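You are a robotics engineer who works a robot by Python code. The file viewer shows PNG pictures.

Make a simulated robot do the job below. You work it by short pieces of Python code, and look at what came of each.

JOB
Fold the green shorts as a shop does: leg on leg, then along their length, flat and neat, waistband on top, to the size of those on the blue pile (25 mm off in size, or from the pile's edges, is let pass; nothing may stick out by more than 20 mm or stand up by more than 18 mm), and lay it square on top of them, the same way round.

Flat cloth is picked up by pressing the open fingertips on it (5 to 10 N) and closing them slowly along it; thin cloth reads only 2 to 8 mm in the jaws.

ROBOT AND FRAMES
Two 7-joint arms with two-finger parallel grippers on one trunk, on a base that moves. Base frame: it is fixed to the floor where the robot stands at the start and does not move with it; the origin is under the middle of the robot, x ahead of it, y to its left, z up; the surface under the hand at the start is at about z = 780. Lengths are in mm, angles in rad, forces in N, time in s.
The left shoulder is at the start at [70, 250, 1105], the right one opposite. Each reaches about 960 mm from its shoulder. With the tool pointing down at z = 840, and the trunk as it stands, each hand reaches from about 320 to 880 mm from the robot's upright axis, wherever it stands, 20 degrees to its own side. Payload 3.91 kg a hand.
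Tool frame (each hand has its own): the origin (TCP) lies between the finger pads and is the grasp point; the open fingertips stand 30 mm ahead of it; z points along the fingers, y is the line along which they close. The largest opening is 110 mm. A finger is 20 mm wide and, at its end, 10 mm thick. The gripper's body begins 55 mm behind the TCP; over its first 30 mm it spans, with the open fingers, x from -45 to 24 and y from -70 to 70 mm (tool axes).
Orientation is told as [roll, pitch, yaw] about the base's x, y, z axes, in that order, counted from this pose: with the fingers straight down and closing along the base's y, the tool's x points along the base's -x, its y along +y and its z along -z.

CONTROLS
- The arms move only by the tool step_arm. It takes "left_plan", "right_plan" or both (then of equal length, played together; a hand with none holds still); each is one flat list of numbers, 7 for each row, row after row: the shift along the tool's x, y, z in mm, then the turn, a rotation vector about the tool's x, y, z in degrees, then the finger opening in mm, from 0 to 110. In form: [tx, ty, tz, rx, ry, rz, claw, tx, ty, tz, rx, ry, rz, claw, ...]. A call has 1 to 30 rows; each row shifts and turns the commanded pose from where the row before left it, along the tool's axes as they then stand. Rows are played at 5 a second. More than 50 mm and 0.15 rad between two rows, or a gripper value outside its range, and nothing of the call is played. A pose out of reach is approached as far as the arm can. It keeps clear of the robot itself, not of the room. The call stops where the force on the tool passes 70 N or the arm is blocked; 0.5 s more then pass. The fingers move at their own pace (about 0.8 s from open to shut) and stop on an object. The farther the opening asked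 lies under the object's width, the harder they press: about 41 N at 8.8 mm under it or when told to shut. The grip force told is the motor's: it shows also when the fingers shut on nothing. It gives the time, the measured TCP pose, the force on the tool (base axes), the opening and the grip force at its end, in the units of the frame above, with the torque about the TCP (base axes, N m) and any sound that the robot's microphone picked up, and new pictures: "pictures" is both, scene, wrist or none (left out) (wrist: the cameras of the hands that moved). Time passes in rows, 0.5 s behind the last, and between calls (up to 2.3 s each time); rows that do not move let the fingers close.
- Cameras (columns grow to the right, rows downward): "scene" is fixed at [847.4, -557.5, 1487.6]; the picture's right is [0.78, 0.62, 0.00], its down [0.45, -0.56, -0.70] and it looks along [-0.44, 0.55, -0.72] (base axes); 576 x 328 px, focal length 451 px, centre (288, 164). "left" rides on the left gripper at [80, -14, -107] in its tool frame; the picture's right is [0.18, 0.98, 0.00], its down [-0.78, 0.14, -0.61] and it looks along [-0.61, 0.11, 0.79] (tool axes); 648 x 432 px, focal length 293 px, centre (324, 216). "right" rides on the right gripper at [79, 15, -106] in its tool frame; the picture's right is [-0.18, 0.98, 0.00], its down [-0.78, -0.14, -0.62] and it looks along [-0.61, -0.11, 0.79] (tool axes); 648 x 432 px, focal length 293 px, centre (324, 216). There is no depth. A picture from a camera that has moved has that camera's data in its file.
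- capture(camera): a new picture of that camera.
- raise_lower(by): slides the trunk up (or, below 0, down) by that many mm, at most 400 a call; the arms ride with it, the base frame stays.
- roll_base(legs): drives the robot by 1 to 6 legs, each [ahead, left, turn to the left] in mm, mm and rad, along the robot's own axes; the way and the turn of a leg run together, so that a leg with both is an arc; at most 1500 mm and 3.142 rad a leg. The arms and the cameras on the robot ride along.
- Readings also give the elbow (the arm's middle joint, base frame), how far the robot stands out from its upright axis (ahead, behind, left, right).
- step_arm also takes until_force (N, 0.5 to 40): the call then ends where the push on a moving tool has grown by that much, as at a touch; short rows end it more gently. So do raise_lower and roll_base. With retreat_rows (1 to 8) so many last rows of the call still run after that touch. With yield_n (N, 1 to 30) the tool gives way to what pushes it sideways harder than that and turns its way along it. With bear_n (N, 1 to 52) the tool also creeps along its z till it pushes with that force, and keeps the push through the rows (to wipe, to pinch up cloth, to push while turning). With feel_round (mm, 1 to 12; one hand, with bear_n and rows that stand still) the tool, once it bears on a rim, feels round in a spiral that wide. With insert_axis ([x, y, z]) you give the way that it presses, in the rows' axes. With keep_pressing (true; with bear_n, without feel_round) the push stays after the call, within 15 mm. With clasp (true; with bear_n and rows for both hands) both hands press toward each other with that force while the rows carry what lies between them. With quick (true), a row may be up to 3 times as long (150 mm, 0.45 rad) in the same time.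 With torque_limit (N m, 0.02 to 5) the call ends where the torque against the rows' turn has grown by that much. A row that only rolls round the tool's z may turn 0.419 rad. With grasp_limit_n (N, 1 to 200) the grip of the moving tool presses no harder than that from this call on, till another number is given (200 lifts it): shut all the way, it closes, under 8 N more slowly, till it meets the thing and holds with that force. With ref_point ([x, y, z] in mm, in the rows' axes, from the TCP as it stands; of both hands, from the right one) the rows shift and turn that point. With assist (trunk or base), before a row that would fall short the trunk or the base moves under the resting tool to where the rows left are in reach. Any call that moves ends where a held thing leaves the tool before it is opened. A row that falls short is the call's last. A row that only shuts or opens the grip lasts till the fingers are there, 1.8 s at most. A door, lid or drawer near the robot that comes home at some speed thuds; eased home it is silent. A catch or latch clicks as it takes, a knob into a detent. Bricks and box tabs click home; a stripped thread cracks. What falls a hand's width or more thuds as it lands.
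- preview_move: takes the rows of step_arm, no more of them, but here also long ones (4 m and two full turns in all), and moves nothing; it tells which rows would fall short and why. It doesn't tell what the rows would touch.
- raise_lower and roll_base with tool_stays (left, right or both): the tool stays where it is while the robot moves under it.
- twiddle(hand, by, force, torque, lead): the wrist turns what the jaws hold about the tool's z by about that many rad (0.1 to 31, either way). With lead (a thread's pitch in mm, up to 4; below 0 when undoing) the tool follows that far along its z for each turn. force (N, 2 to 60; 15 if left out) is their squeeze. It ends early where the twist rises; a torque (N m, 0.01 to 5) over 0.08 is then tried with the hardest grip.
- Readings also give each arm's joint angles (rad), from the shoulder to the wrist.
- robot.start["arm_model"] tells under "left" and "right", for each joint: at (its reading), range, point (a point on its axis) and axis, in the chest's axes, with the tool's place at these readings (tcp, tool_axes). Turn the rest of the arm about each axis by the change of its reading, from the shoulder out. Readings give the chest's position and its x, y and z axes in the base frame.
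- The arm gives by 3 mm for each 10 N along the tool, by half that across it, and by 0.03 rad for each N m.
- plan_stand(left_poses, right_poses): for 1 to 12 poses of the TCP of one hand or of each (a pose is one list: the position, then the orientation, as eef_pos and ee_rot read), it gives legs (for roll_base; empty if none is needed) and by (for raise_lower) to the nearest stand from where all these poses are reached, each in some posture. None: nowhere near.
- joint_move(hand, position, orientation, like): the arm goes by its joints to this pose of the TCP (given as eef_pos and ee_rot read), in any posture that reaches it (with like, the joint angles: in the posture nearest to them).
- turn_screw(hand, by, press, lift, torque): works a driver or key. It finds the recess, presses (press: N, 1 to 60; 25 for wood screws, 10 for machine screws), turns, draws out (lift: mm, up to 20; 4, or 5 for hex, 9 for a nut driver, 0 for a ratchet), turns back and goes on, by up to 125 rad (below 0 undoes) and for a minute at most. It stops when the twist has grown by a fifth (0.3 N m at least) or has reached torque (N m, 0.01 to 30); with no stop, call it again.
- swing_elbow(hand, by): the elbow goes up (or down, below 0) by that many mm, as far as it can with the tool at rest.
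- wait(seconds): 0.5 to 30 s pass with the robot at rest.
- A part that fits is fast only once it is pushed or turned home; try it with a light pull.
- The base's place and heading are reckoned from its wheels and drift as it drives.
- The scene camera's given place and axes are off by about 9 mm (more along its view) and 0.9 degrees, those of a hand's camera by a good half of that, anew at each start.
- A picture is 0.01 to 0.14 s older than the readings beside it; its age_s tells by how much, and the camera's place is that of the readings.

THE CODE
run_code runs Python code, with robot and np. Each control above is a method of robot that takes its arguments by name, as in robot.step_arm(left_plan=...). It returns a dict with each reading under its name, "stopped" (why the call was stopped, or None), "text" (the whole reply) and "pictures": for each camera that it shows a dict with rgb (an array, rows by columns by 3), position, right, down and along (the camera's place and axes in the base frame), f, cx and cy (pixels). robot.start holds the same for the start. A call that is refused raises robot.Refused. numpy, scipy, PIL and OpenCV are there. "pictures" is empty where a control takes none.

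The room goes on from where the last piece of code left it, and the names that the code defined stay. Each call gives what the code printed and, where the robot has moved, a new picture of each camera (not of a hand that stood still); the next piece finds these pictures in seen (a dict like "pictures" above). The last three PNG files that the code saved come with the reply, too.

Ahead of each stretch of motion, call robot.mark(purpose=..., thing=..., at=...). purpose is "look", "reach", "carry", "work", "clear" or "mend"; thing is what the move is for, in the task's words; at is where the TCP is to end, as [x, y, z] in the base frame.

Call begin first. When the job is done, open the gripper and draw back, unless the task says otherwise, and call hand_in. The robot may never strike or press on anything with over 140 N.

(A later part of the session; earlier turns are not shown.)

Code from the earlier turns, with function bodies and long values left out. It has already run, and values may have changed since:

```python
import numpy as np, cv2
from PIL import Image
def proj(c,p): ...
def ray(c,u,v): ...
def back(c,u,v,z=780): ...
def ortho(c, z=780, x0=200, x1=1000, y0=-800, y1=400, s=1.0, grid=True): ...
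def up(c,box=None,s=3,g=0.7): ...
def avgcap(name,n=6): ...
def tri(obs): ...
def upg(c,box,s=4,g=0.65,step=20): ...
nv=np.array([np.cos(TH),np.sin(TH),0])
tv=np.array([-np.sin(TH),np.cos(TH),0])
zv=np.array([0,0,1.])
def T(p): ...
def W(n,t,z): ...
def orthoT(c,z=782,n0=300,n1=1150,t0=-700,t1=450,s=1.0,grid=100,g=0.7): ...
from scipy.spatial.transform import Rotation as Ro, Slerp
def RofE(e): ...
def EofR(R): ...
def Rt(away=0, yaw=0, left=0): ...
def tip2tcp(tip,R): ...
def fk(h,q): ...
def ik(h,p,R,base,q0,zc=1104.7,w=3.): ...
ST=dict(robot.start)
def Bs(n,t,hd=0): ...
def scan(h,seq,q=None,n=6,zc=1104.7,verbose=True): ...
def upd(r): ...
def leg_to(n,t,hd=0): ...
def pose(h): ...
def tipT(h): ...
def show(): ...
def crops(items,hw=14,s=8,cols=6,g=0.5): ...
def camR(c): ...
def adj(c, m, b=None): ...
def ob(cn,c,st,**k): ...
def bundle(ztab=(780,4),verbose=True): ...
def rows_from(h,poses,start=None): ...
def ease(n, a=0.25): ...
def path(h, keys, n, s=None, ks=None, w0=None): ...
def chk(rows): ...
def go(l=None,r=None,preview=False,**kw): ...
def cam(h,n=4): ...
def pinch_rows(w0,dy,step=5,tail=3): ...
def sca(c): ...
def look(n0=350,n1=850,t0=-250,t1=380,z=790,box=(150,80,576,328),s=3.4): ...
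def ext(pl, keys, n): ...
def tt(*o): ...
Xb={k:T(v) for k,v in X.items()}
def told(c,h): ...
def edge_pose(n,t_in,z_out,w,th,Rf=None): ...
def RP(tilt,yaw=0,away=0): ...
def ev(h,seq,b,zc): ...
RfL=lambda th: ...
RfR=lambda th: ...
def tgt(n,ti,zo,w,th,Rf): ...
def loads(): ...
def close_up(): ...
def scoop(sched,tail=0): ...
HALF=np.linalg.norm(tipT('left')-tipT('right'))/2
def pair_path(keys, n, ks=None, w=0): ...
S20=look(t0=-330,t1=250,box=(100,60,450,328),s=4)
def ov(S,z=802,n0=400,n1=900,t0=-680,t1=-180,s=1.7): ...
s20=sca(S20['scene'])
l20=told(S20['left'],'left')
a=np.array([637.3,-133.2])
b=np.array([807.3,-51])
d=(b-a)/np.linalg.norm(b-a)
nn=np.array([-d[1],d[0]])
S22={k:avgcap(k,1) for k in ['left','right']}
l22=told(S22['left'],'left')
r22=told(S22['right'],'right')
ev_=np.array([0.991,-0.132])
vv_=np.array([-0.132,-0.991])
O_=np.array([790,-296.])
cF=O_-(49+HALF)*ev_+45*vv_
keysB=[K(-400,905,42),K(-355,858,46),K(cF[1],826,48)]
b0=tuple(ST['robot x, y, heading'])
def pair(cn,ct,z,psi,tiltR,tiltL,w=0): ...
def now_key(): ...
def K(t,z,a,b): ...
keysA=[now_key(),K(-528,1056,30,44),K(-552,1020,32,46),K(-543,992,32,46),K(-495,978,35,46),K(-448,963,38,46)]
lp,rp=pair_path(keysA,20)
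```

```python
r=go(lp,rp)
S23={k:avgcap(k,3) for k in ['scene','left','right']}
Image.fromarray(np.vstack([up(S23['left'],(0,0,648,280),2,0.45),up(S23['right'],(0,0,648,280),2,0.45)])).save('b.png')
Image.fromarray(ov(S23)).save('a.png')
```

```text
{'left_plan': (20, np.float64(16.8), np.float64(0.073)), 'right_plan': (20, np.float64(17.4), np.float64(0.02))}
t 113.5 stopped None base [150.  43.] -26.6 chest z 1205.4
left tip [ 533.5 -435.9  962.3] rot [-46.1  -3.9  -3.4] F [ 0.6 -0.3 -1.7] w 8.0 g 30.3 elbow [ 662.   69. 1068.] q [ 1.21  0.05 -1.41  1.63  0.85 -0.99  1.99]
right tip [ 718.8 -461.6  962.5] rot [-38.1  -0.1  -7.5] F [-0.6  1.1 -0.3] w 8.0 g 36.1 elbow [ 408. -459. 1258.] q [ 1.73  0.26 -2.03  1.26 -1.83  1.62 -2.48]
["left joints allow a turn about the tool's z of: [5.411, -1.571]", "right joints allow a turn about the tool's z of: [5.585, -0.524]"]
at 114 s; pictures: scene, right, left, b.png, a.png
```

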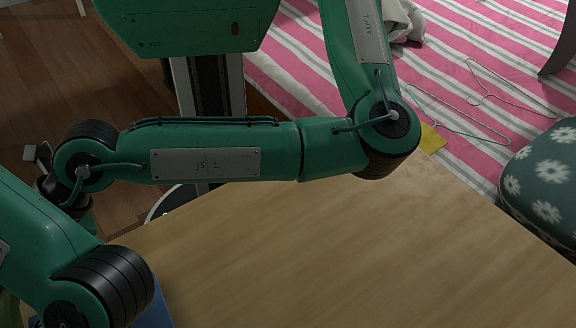

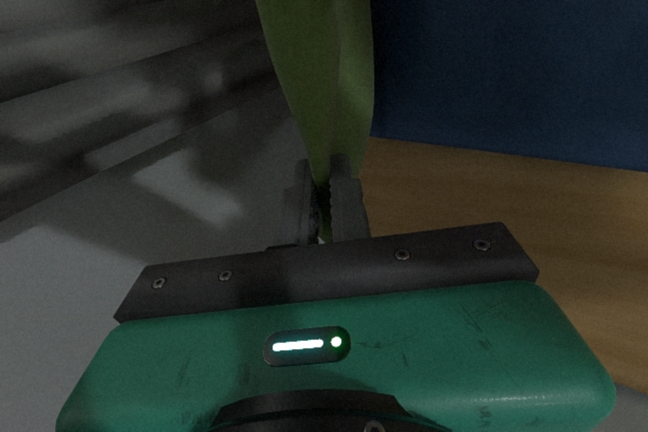

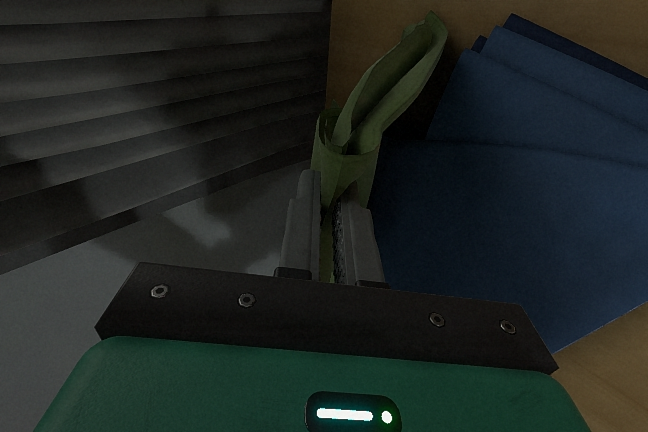

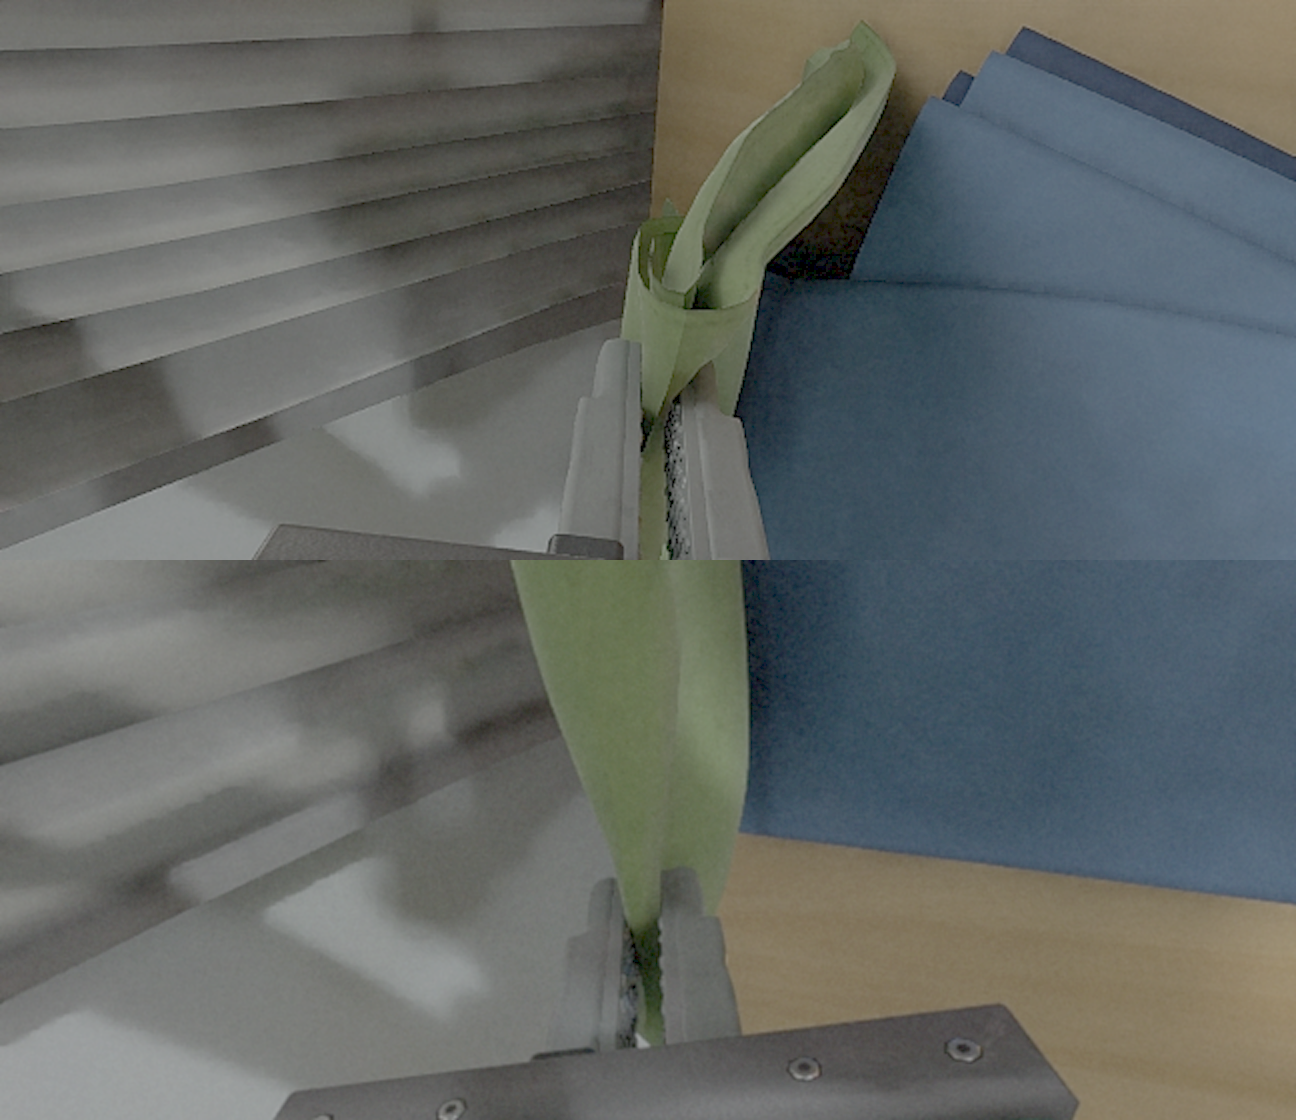

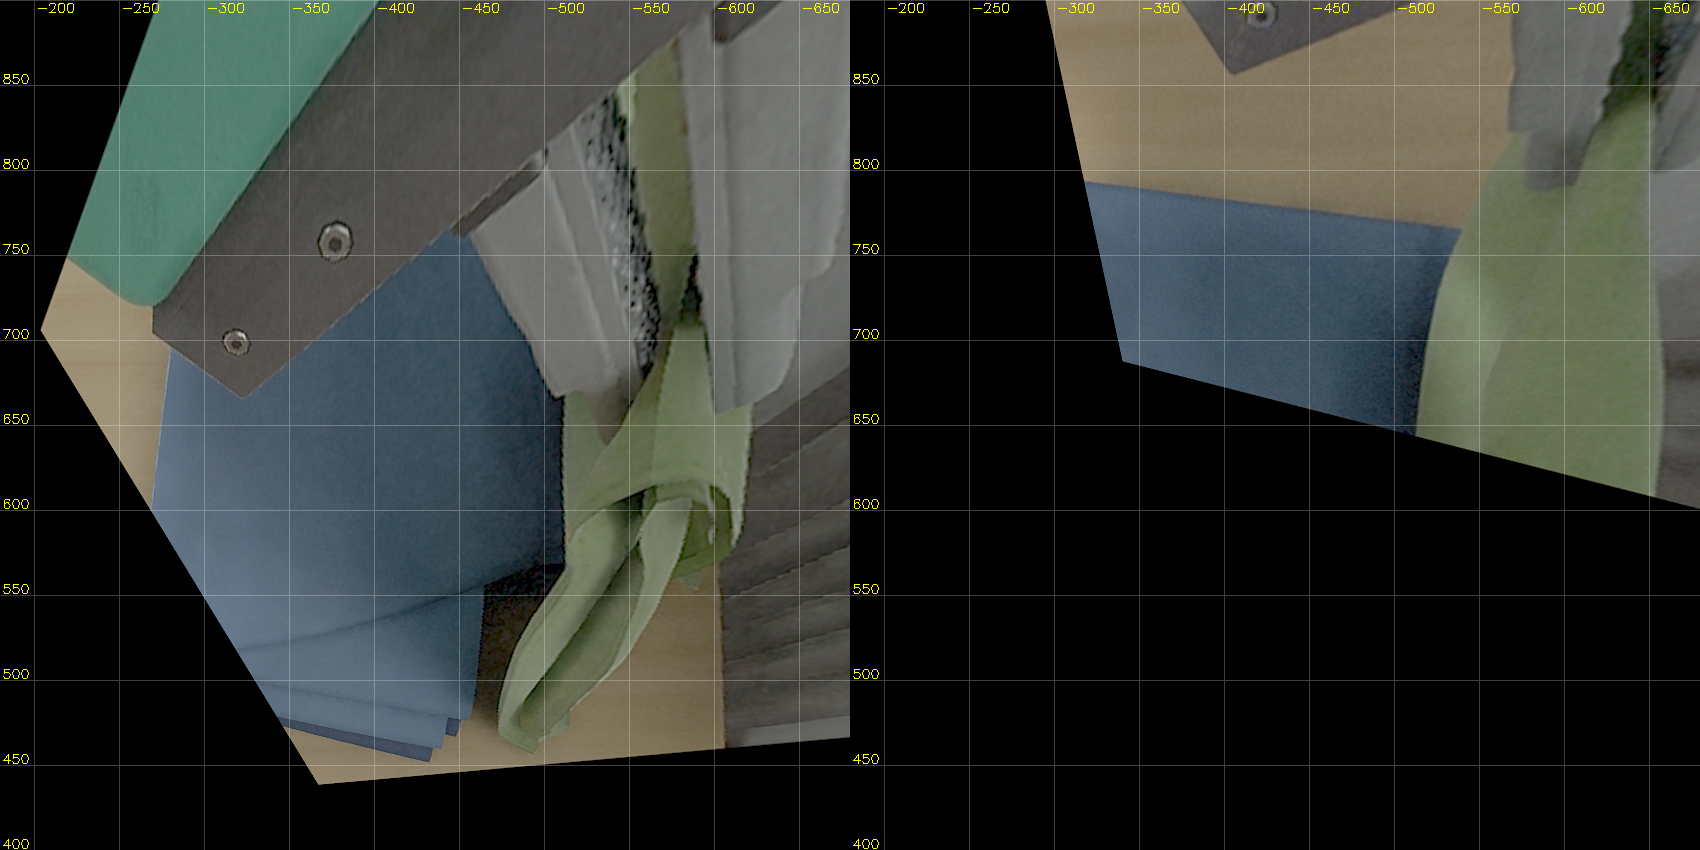

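```python
keysB=[now_key(),K(-402,918,41,47),K(-362,870,44,48),K(-331,828,47,48)]
lp,rp=pair_path(keysB,12)
r=go(lp,rp)
S24={k:avgcap(k,4) for k in ['scene','left','right']}
Image.fromarray(np.vstack([up(S24['left'],(0,0,648,280),2,0.45),up(S24['right'],(0,0,648,280),2,0.45)])).save('b.png')
Image.fromarray(ov(S24,806)).save('a.png')
Image.fromarray(up(S24['scene'],(0,180,260,328),5,0.5)).save('c.png')
```

```text
{'left_plan': (12, np.float64(18.4), np.float64(0.008)), 'right_plan': (12, np.float64(18.7), np.float64(0.018))}
t 117.1 stopped None base [150.  43.] -26.6 chest z 1205.5
left tip [ 548.  -319.4  828.2] rot [-48.3  -3.4  -3.4] F [ 1.4  0.2 -0.2] w 8.0 g 30.7 elbow [658. 200. 986.] q [ 0.96  0.34 -1.5   1.83  0.61 -0.8   1.99]
right tip [ 734.8 -342.5  829.2] rot [-46.9   0.2  -7.7] F [-1.5 -0.4  1.4] w 8.0 g 36.1 elbow [ 474. -346. 1161.] q [ 1.48 -0.07 -2.13  1.03 -1.92  1.66 -2.28]
["left joints allow a turn about the tool's z of: [6.283, -1.92]", "right joints allow a turn about the tool's z of: [5.585, -0.698]"]
at 117 s; pictures: scene, right, left, b.png, a.png, c.png
```

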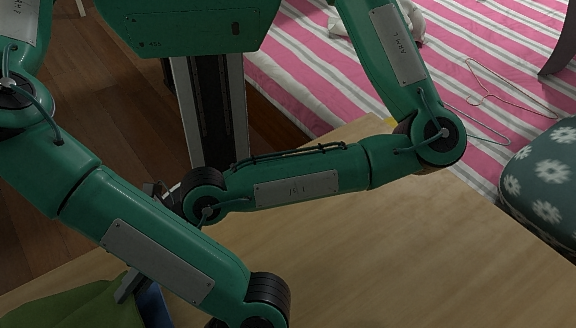

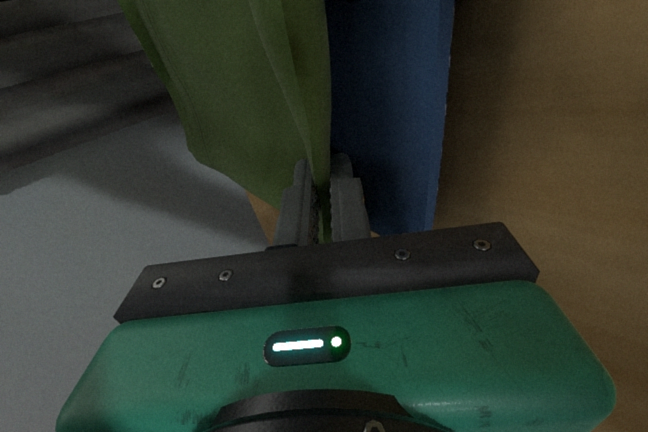

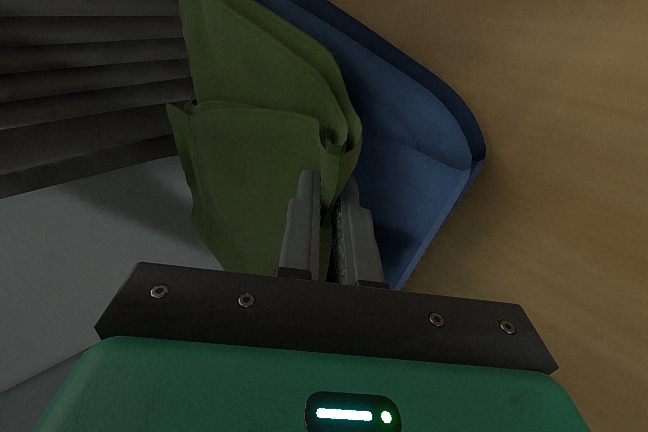

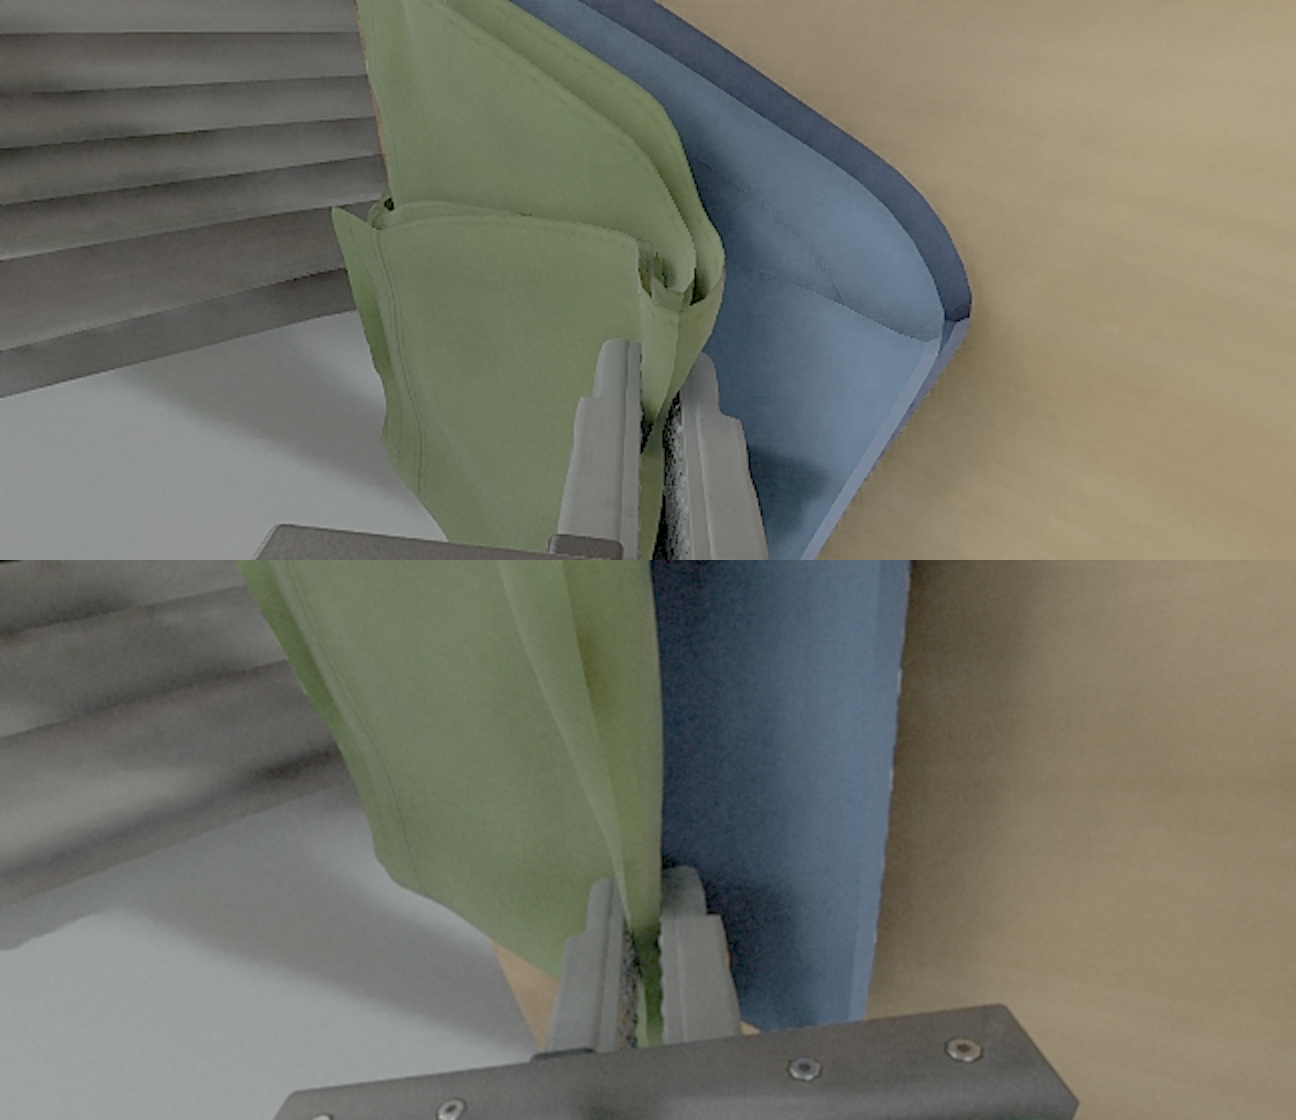

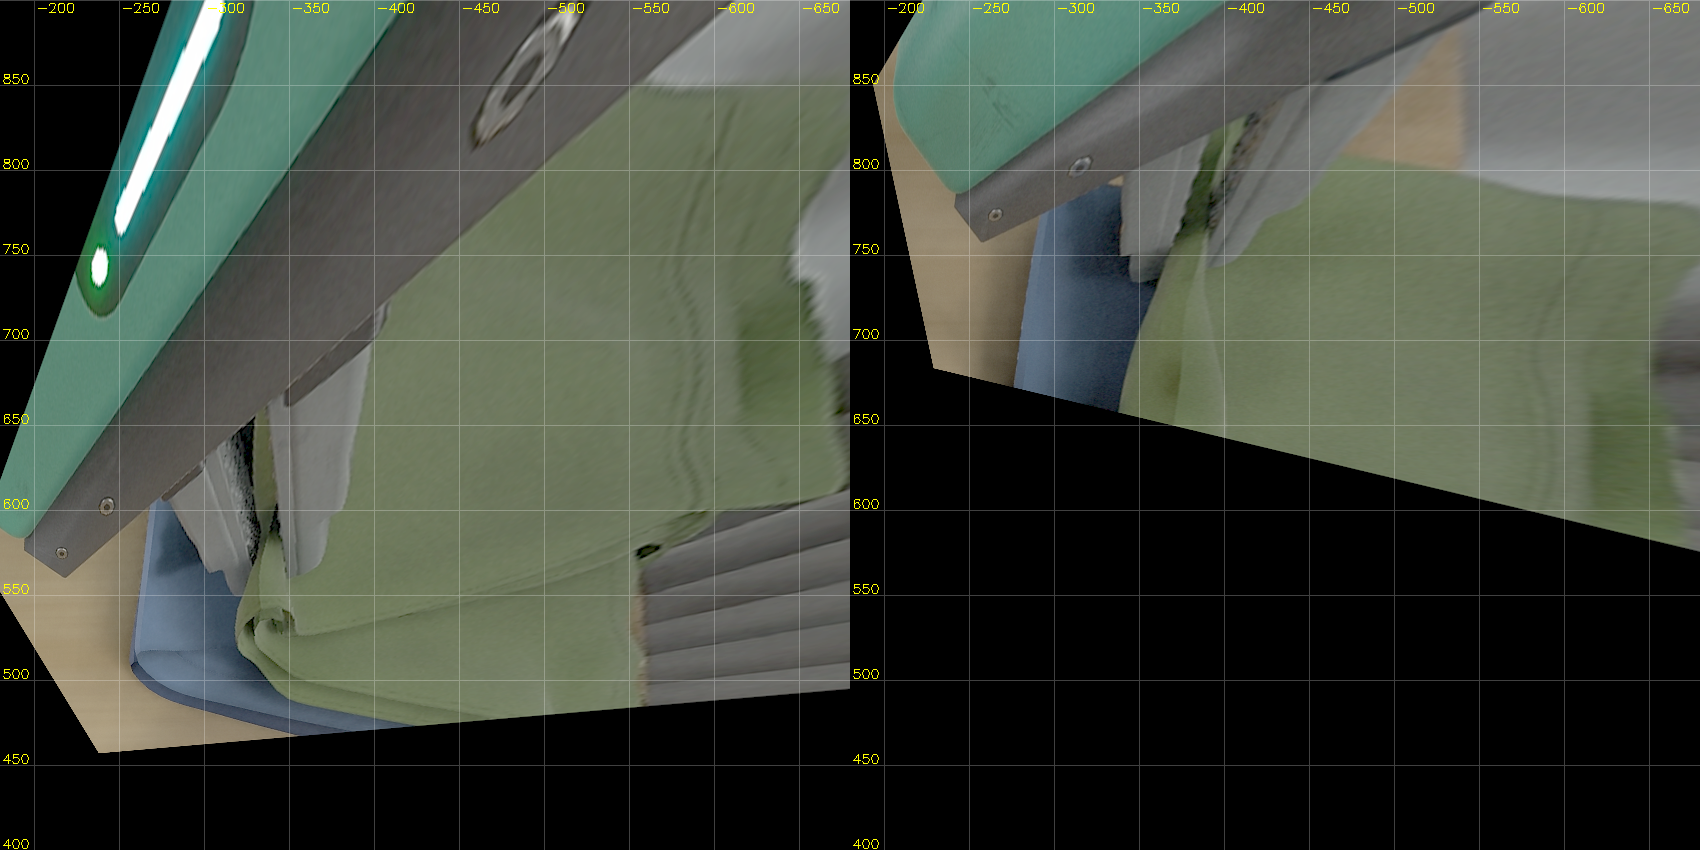

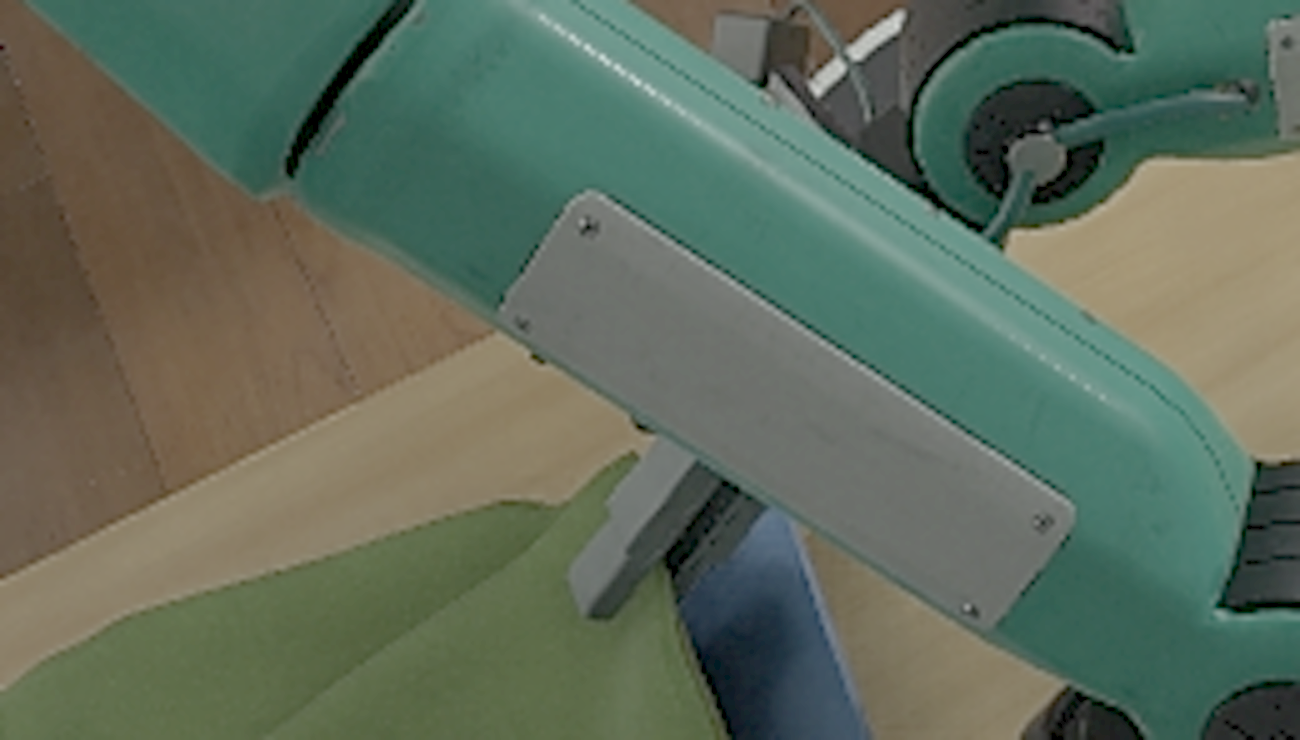

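```python
l24=told(S24['left'],'left'); r24=told(S24['right'],'right'); s24=sca(S24['scene'])
def UV(p,O=O_,psi=-7.6):
    e=np.array([np.cos(np.radians(psi)),np.sin(np.radians(psi))]); v=np.array([e[1],-e[0]]); d=np.asarray(p)[:2]-O
    return np.array([-(d@e),d@v,p[2]]).round(0)
OS=np.array([794,-304.])
print('blue in scene',UV(Xb['bfn'],OS,-8.4),UV(Xb['bh1'],OS,-8.4),UV(Xb['bh2'],OS,-8.4))
p,e=tt((l24,193,226),(r24,188,149)); print('wb far',UV(p),e)
for z in(815,825,835): print(z,'wb near',UV(T(back(l24,166,103,z))),'seam near',UV(T(back(l24,190,115,z))))
for u,v in[(0,318),(10,312),(25,304),(100,280),(111,281),(127,270)]: print('scene',u,v,UV(T(back(s24,u,v,808)),OS,-8.4))
print('tips',UV(tipT('left')),UV(tipT('right')))
print('blue fold near seen by left',UV(T(back(l24,471,165,799))))
Image.fromarray(orthoT(s24,808,400,700,-520,-220,3,20,0.5)).save('a.png')
```

```text
blue in scene [281.  -1. 802.] [309. 184. 798.] [290. 197. 800.]
wb far [ 21. 262. 840.] [[-0.4, 0.1], [0.4, -0.2]]
815 wb near [145. 362. 815.] seam near [166. 283. 815.]
825 wb near [162. 326. 825.] seam near [182. 255. 825.]
835 wb near [180. 291. 835.] seam near [197. 226. 835.]
scene 0 318 [305. 234. 808.]
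scene 10 312 [309. 219. 808.]
scene 25 304 [312. 197. 808.]
scene 100 280 [303.  82. 808.]
scene 111 281 [293.  66. 808.]
scene 127 270 [302.  37. 808.]
tips [237.  55. 828.] [ 49.  53. 829.]
blue fold near seen by left [276.   3. 799.]
at 117 s; pictures: a.png
```

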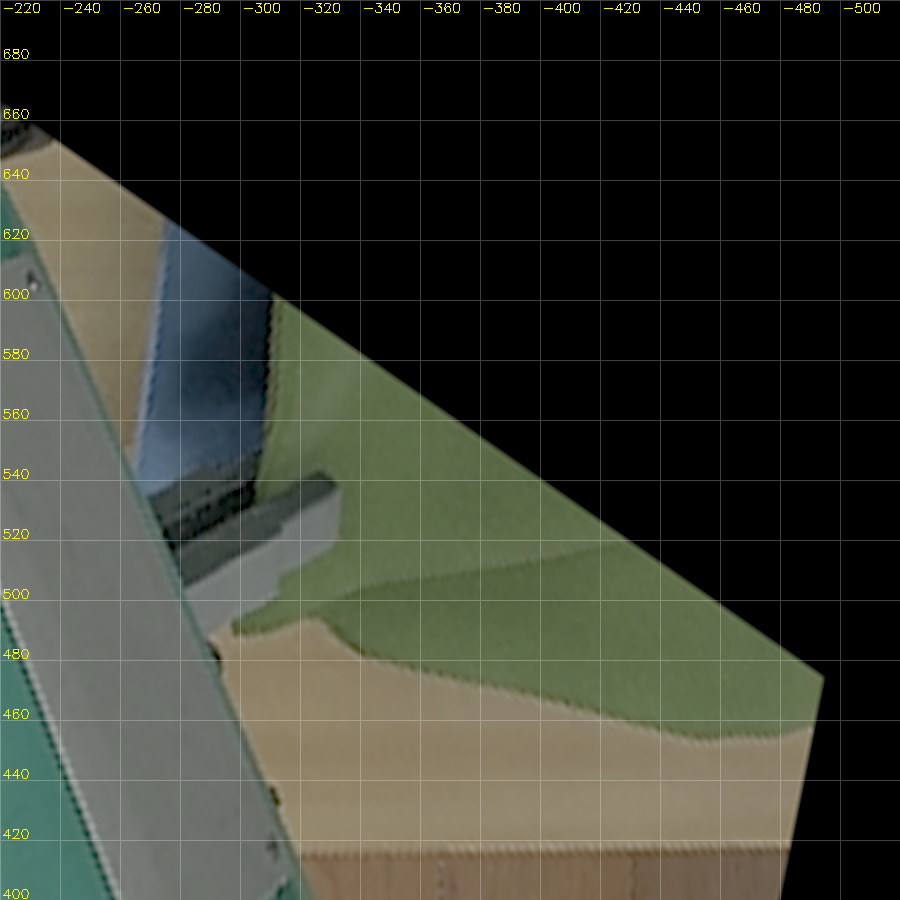

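```python
keysC=[now_key(),K(-297,819,58,58)]
lp,rp=pair_path(keysC,6)
go(lp,rp,preview=True)
```

```text
{'left_plan': (6, np.float64(8.2), np.float64(0.034)), 'right_plan': (6, np.float64(8.0), np.float64(0.039))}
every row is in reach
at 117 s; pictures: scene
```

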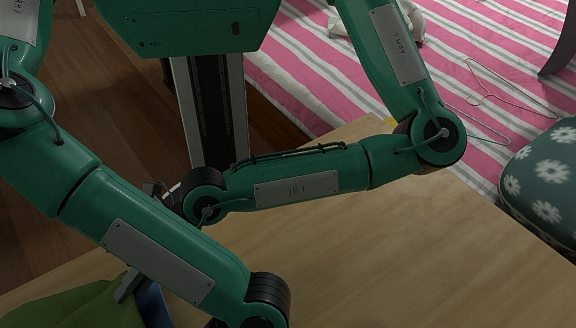

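```python
r=go(lp,rp)
S25={k:avgcap(k,4) for k in ['scene','left','right']}
Image.fromarray(np.vstack([up(S25['left'],(0,0,648,280),2,0.45),up(S25['right'],(0,0,648,280),2,0.45)])).save('b.png')
def orthoP(c,z,O=O_,psi=-7.6,u0=-50,u1=370,v0=-60,v1=330,s=2.2,g=0.5,outline=True):
    e=np.array([np.cos(np.radians(psi)),np.sin(np.radians(psi))]); v=np.array([e[1],-e[0]])
    U,V=np.meshgrid(np.arange(u0,u1,1/s),np.arange(v0,v1,1/s),indexing='ij')
    nt=O-U[...,None]*e+V[...,None]*v; pts=nt[...,:1]*nv+nt[...,1:]*tv+z*zv
    uv=proj(c,pts).astype(np.float32); uv[((pts-c['position'])@c['along'])<=1]=-10
    im=cv2.remap(np.ascontiguousarray(c['rgb']),uv[...,0],uv[...,1],cv2.INTER_CUBIC); im=np.clip((im/255.)**g*255,0,255).astype(np.uint8)
    for a in range(0,351,50):
        cv2.putText(im,str(a),(2,int((a-u0)*s)+4),0,0.45,(255,255,0),1); cv2.putText(im,str(a),(int((a-v0)*s)-8,12),0,0.45,(255,255,0),1)
        for b in range(0,351,50): cv2.circle(im,(int((b-v0)*s),int((a-u0)*s)),1,(255,255,255),-1)
    if outline:
        P_=np.array([(0,0),(281,0),(300,30),(309,184),(290,196),(211,196),(193,225),(190,263),(0,266)],float)
        cv2.polylines(im,[np.stack([(P_[:,1]-v0)*s,(P_[:,0]-u0)*s],1).astype(np.int32)],True,(255,60,60),1)
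    return im
Image.fromarray(orthoP(sca(S25['scene']),808,OS,-8.4)).save('a.png')
print('tips',UV(tipT('left')),UV(tipT('right')))
```

```text
{'left_plan': (6, np.float64(8.2), np.float64(0.034)), 'right_plan': (6, np.float64(8.0), np.float64(0.039))}
t 118.6 stopped None base [150.  43.] -26.6 chest z 1205.5
left tip [ 551.9 -286.5  823.6] rot [-58.8  -3.1  -3.3] F [ 1.9 -4.7  7.4] w 8.0 g 29.4 elbow [642. 262. 962.] q [ 0.83  0.48 -1.46  1.89  0.46 -0.57  2.  ]
right tip [ 738.3 -311.7  823.2] rot [-58.7  -0.2  -7.9] F [-3.  -4.  13.2] w 8.0 g 34.8 elbow [ 487. -282. 1132.] q [ 1.41 -0.24 -2.23  0.85 -1.98  1.77 -2.27]
["left joints allow a turn about the tool's z of: [6.283, -2.269]", "right joints allow a turn about the tool's z of: [5.411, -0.698]"]
tips [237.  22. 824.] [ 49.  22. 823.]
at 119 s; pictures: scene, right, left, b.png, a.png
```

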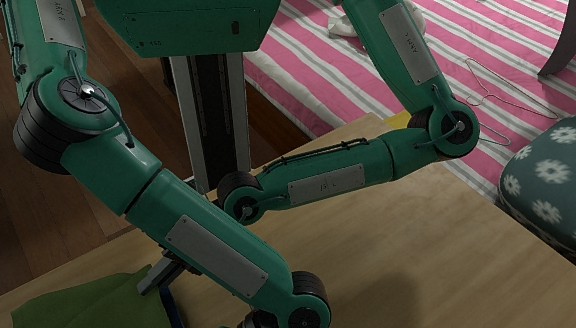

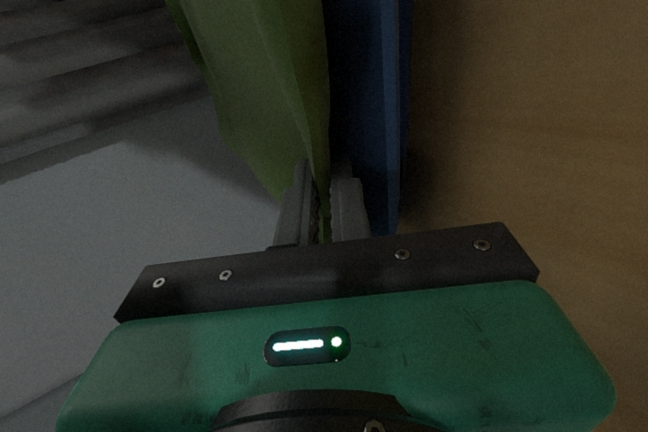

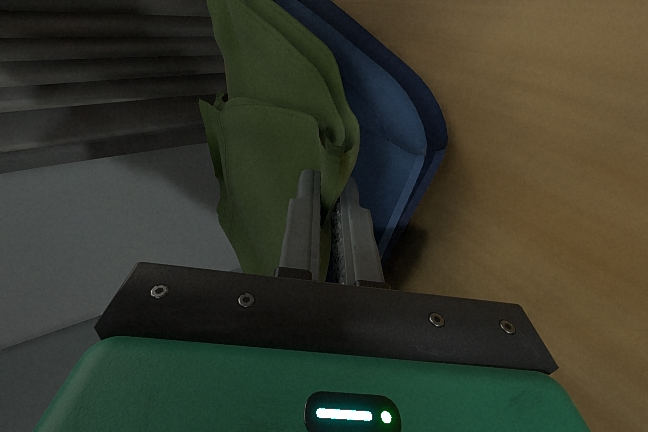

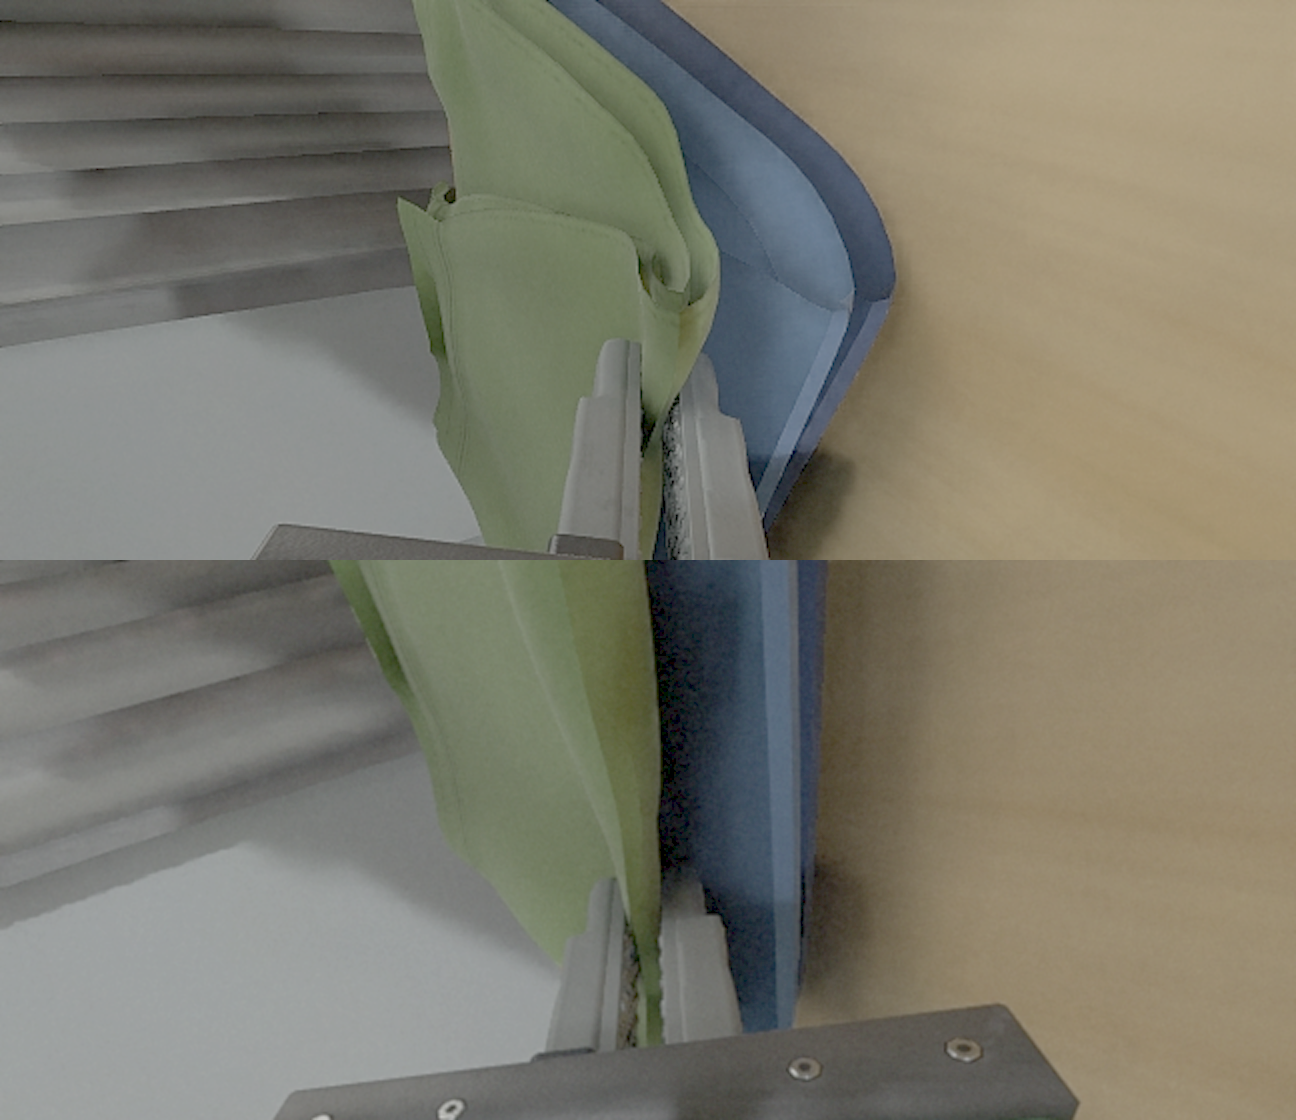

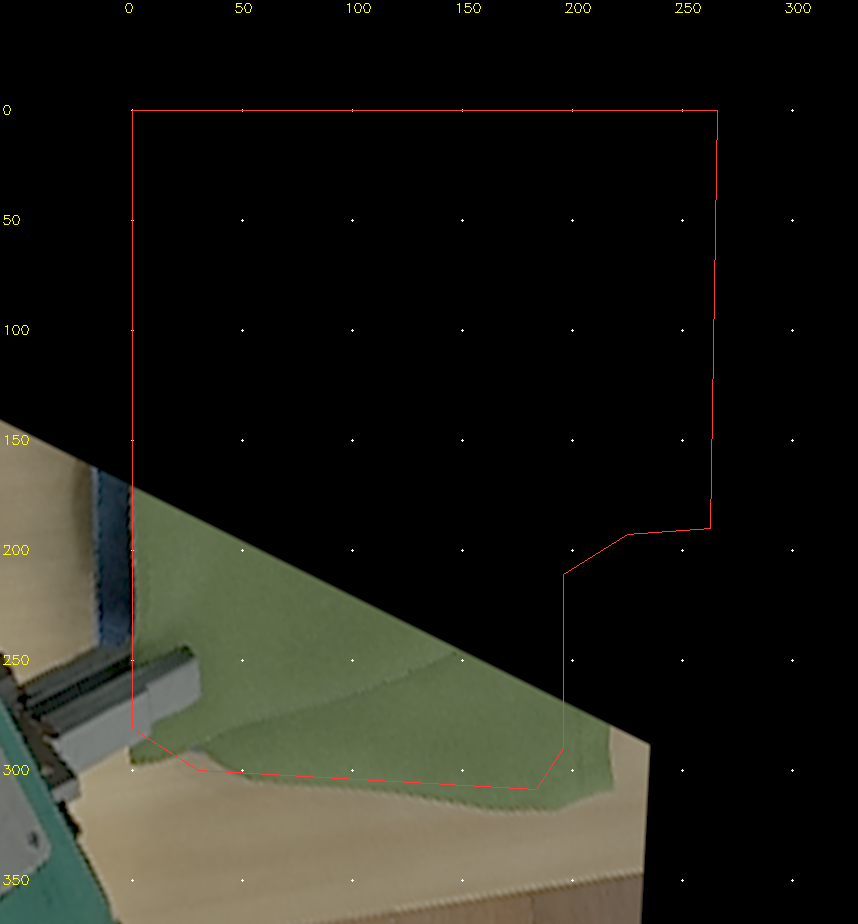

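```python
l25=told(S25['left'],'left'); r25=told(S25['right'],'right'); s25=sca(S25['scene'])
Image.fromarray(np.hstack([orthoP(sca(S24['scene']),802,OS,-8.4,120,370,-60,250,2.6),orthoP(s25,802,OS,-8.4,120,370,-60,250,2.6)])).save('a.png')
Image.fromarray(np.hstack([orthoP(l24,800,u0=-50,u1=350,v0=-60,v1=120,s=2.3),orthoP(l25,800,u0=-50,u1=350,v0=-60,v1=120,s=2.3),orthoP(r24,800,u0=-50,u1=350,v0=-60,v1=120,s=2.3),orthoP(r25,800,u0=-50,u1=350,v0=-60,v1=120,s=2.3)])).save('b.png')
for h in('left','right'):
    p,R=pose(h); w=ST[h+'_width']; print(h,[T(p+R@[0,w/2+a,b]).round(1) for a,b in((8,30),(13,12))],T(ST[h+'_force']),T(ST[h+'_wrist_torque']))
```

```text
left [array([ 552.8, -280.3,  813.3]), array([ 553.5, -262.3,  818.4])] [ 1.92249664 -4.65446094  7.4       ] [-0.27887828 -0.00518697  0.11      ]
right [array([ 739.2, -305.5,  813. ]), array([ 741.6, -287.7,  818. ])] [-3.04589081 -3.96516698 13.2       ] [-0.32346948  0.11733496  0.02      ]
at 119 s; pictures: a.png, b.png
```

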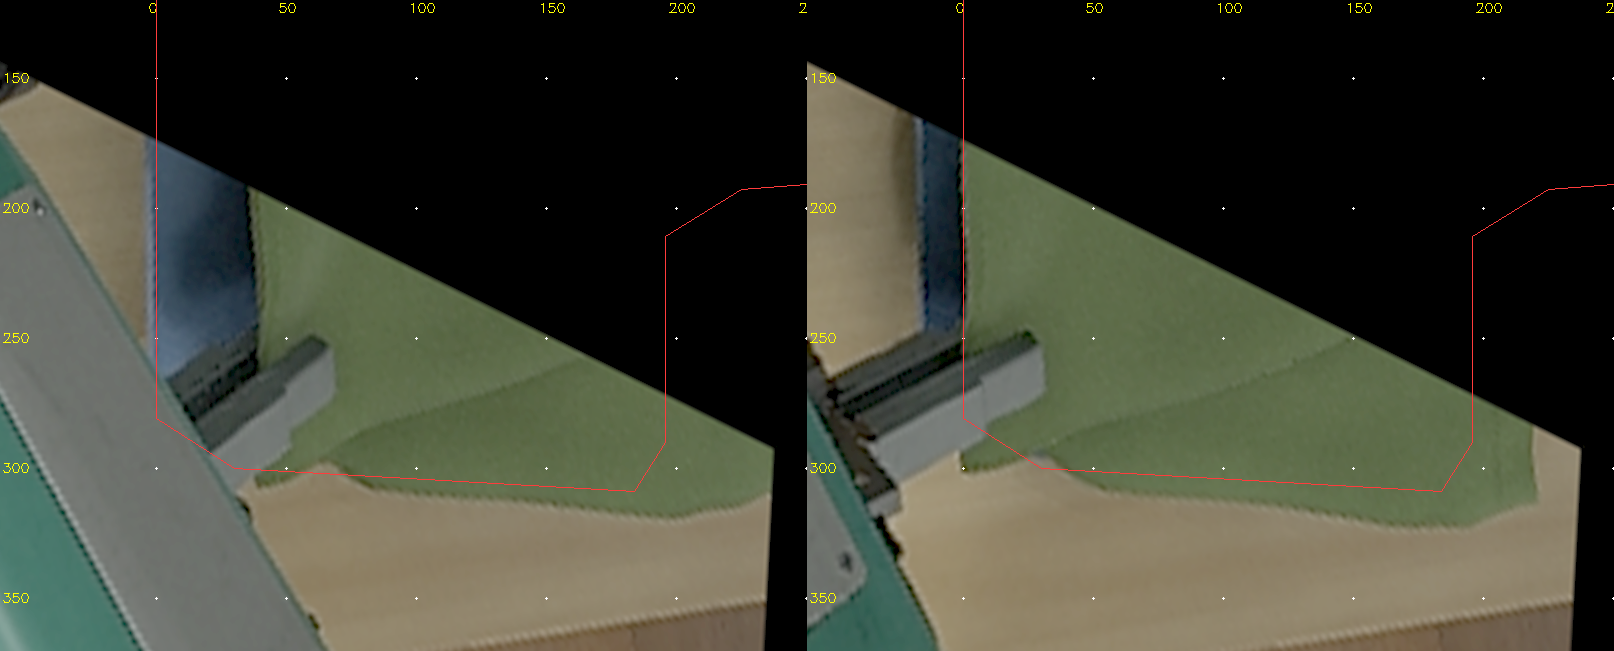

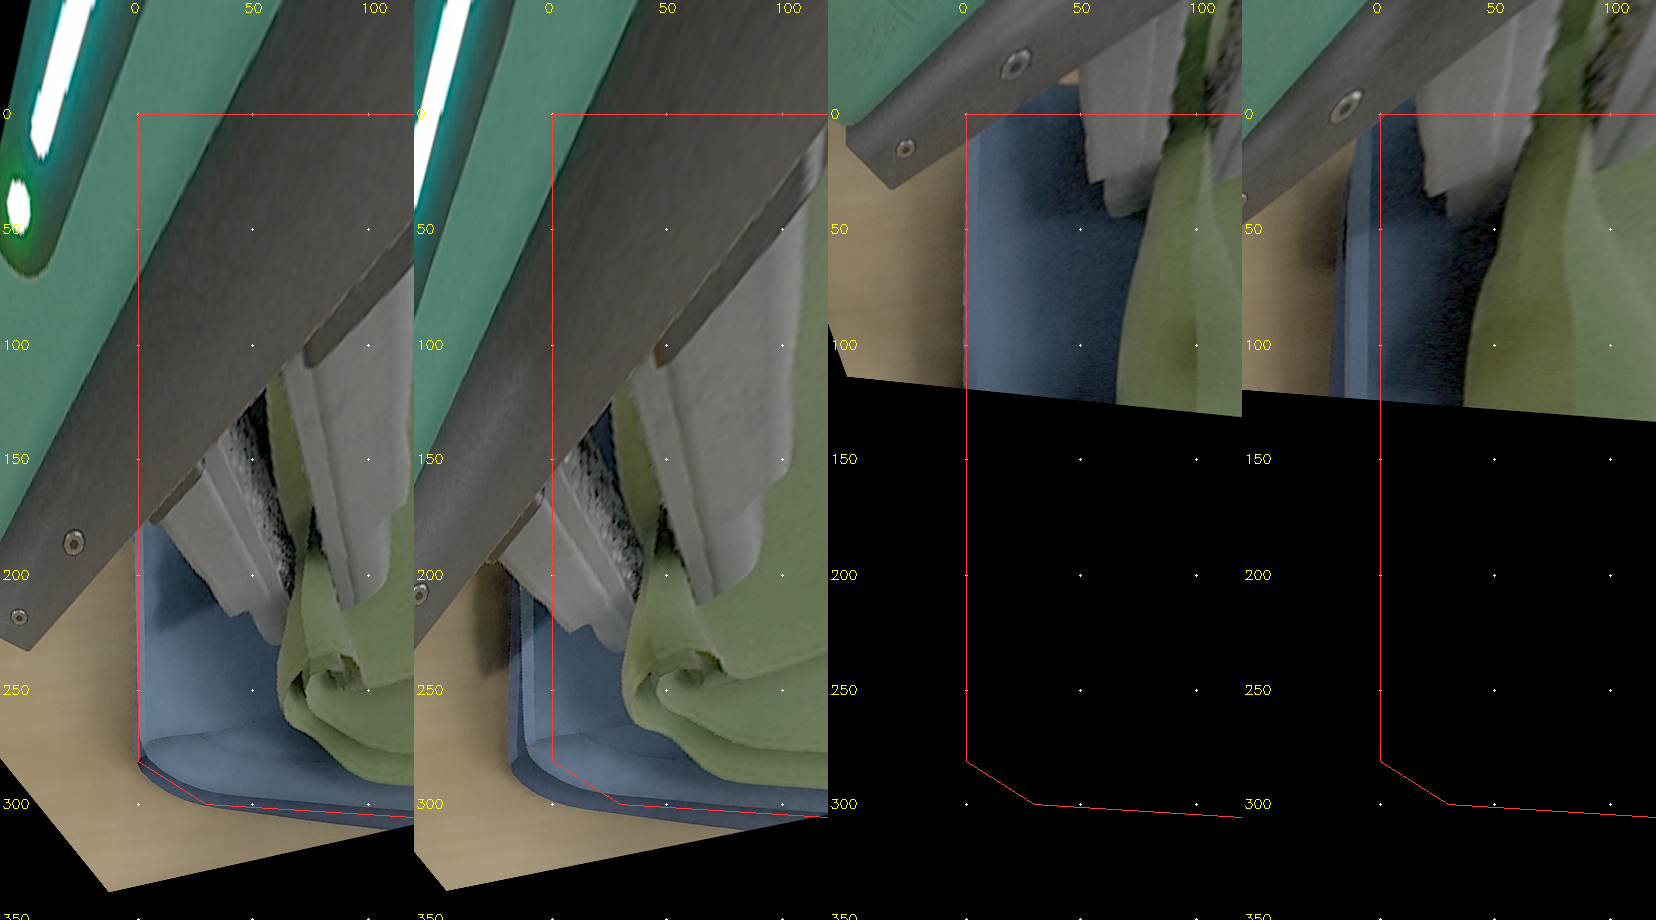

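```python
O2=O_-14*vv_; OS2=OS-14*np.array([-0.146,-0.989])
def rel(h,steps,w):
    p,R=pose(h); out=[]
    for s in steps: p=p+W(*s); out.append((p,R,w))
    return out
st=[(0,0,5),(0,0,3.5),(0.7,5.3,0),(0.7,5.3,0),(0.7,5.3,0)]
robot.mark(purpose='carry',thing='folded green shorts, square on the blue pile',at=[float(v) for v in pose('right')[0]+W(2,16,5)])
r=go(rel('left',st,0),rel('right',st,0))
S26={k:avgcap(k,4) for k in ['scene','left','right']}
Image.fromarray(orthoP(sca(S26['scene']),810,OS2,-8.4,120,370,-60,250,3)).save('a.png')
print('tips',UV(tipT('left'),O2),UV(tipT('right'),O2))
```

```text
{'left_plan': (5, np.float64(5.3), np.float64(0.0)), 'right_plan': (5, np.float64(5.3), np.float64(0.0))}
t 120.0 stopped None base [150.  43.] -26.6 chest z 1205.3
left tip [ 554.6 -268.9  827.9] rot [-58.1  -3.   -3.3] F [ 1.5 -0.7 -1. ] w 8.0 g 29.8 elbow [645. 278. 967.] q [ 0.84  0.52 -1.46  1.93  0.48 -0.59  1.99]
right tip [ 741.2 -292.5  826.9] rot [-58.    0.1  -7.7] F [-2.   0.1  1.3] w 8.0 g 35.1 elbow [ 489. -271. 1134.] q [ 1.41 -0.26 -2.22  0.85 -1.96  1.78 -2.27]
["left joints allow a turn about the tool's z of: [6.283, -2.269]", "right joints allow a turn about the tool's z of: [5.411, -0.698]"]
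tips [237.  18. 828.] [ 49.  17. 827.]
at 120 s; pictures: scene, right, left, a.png
```

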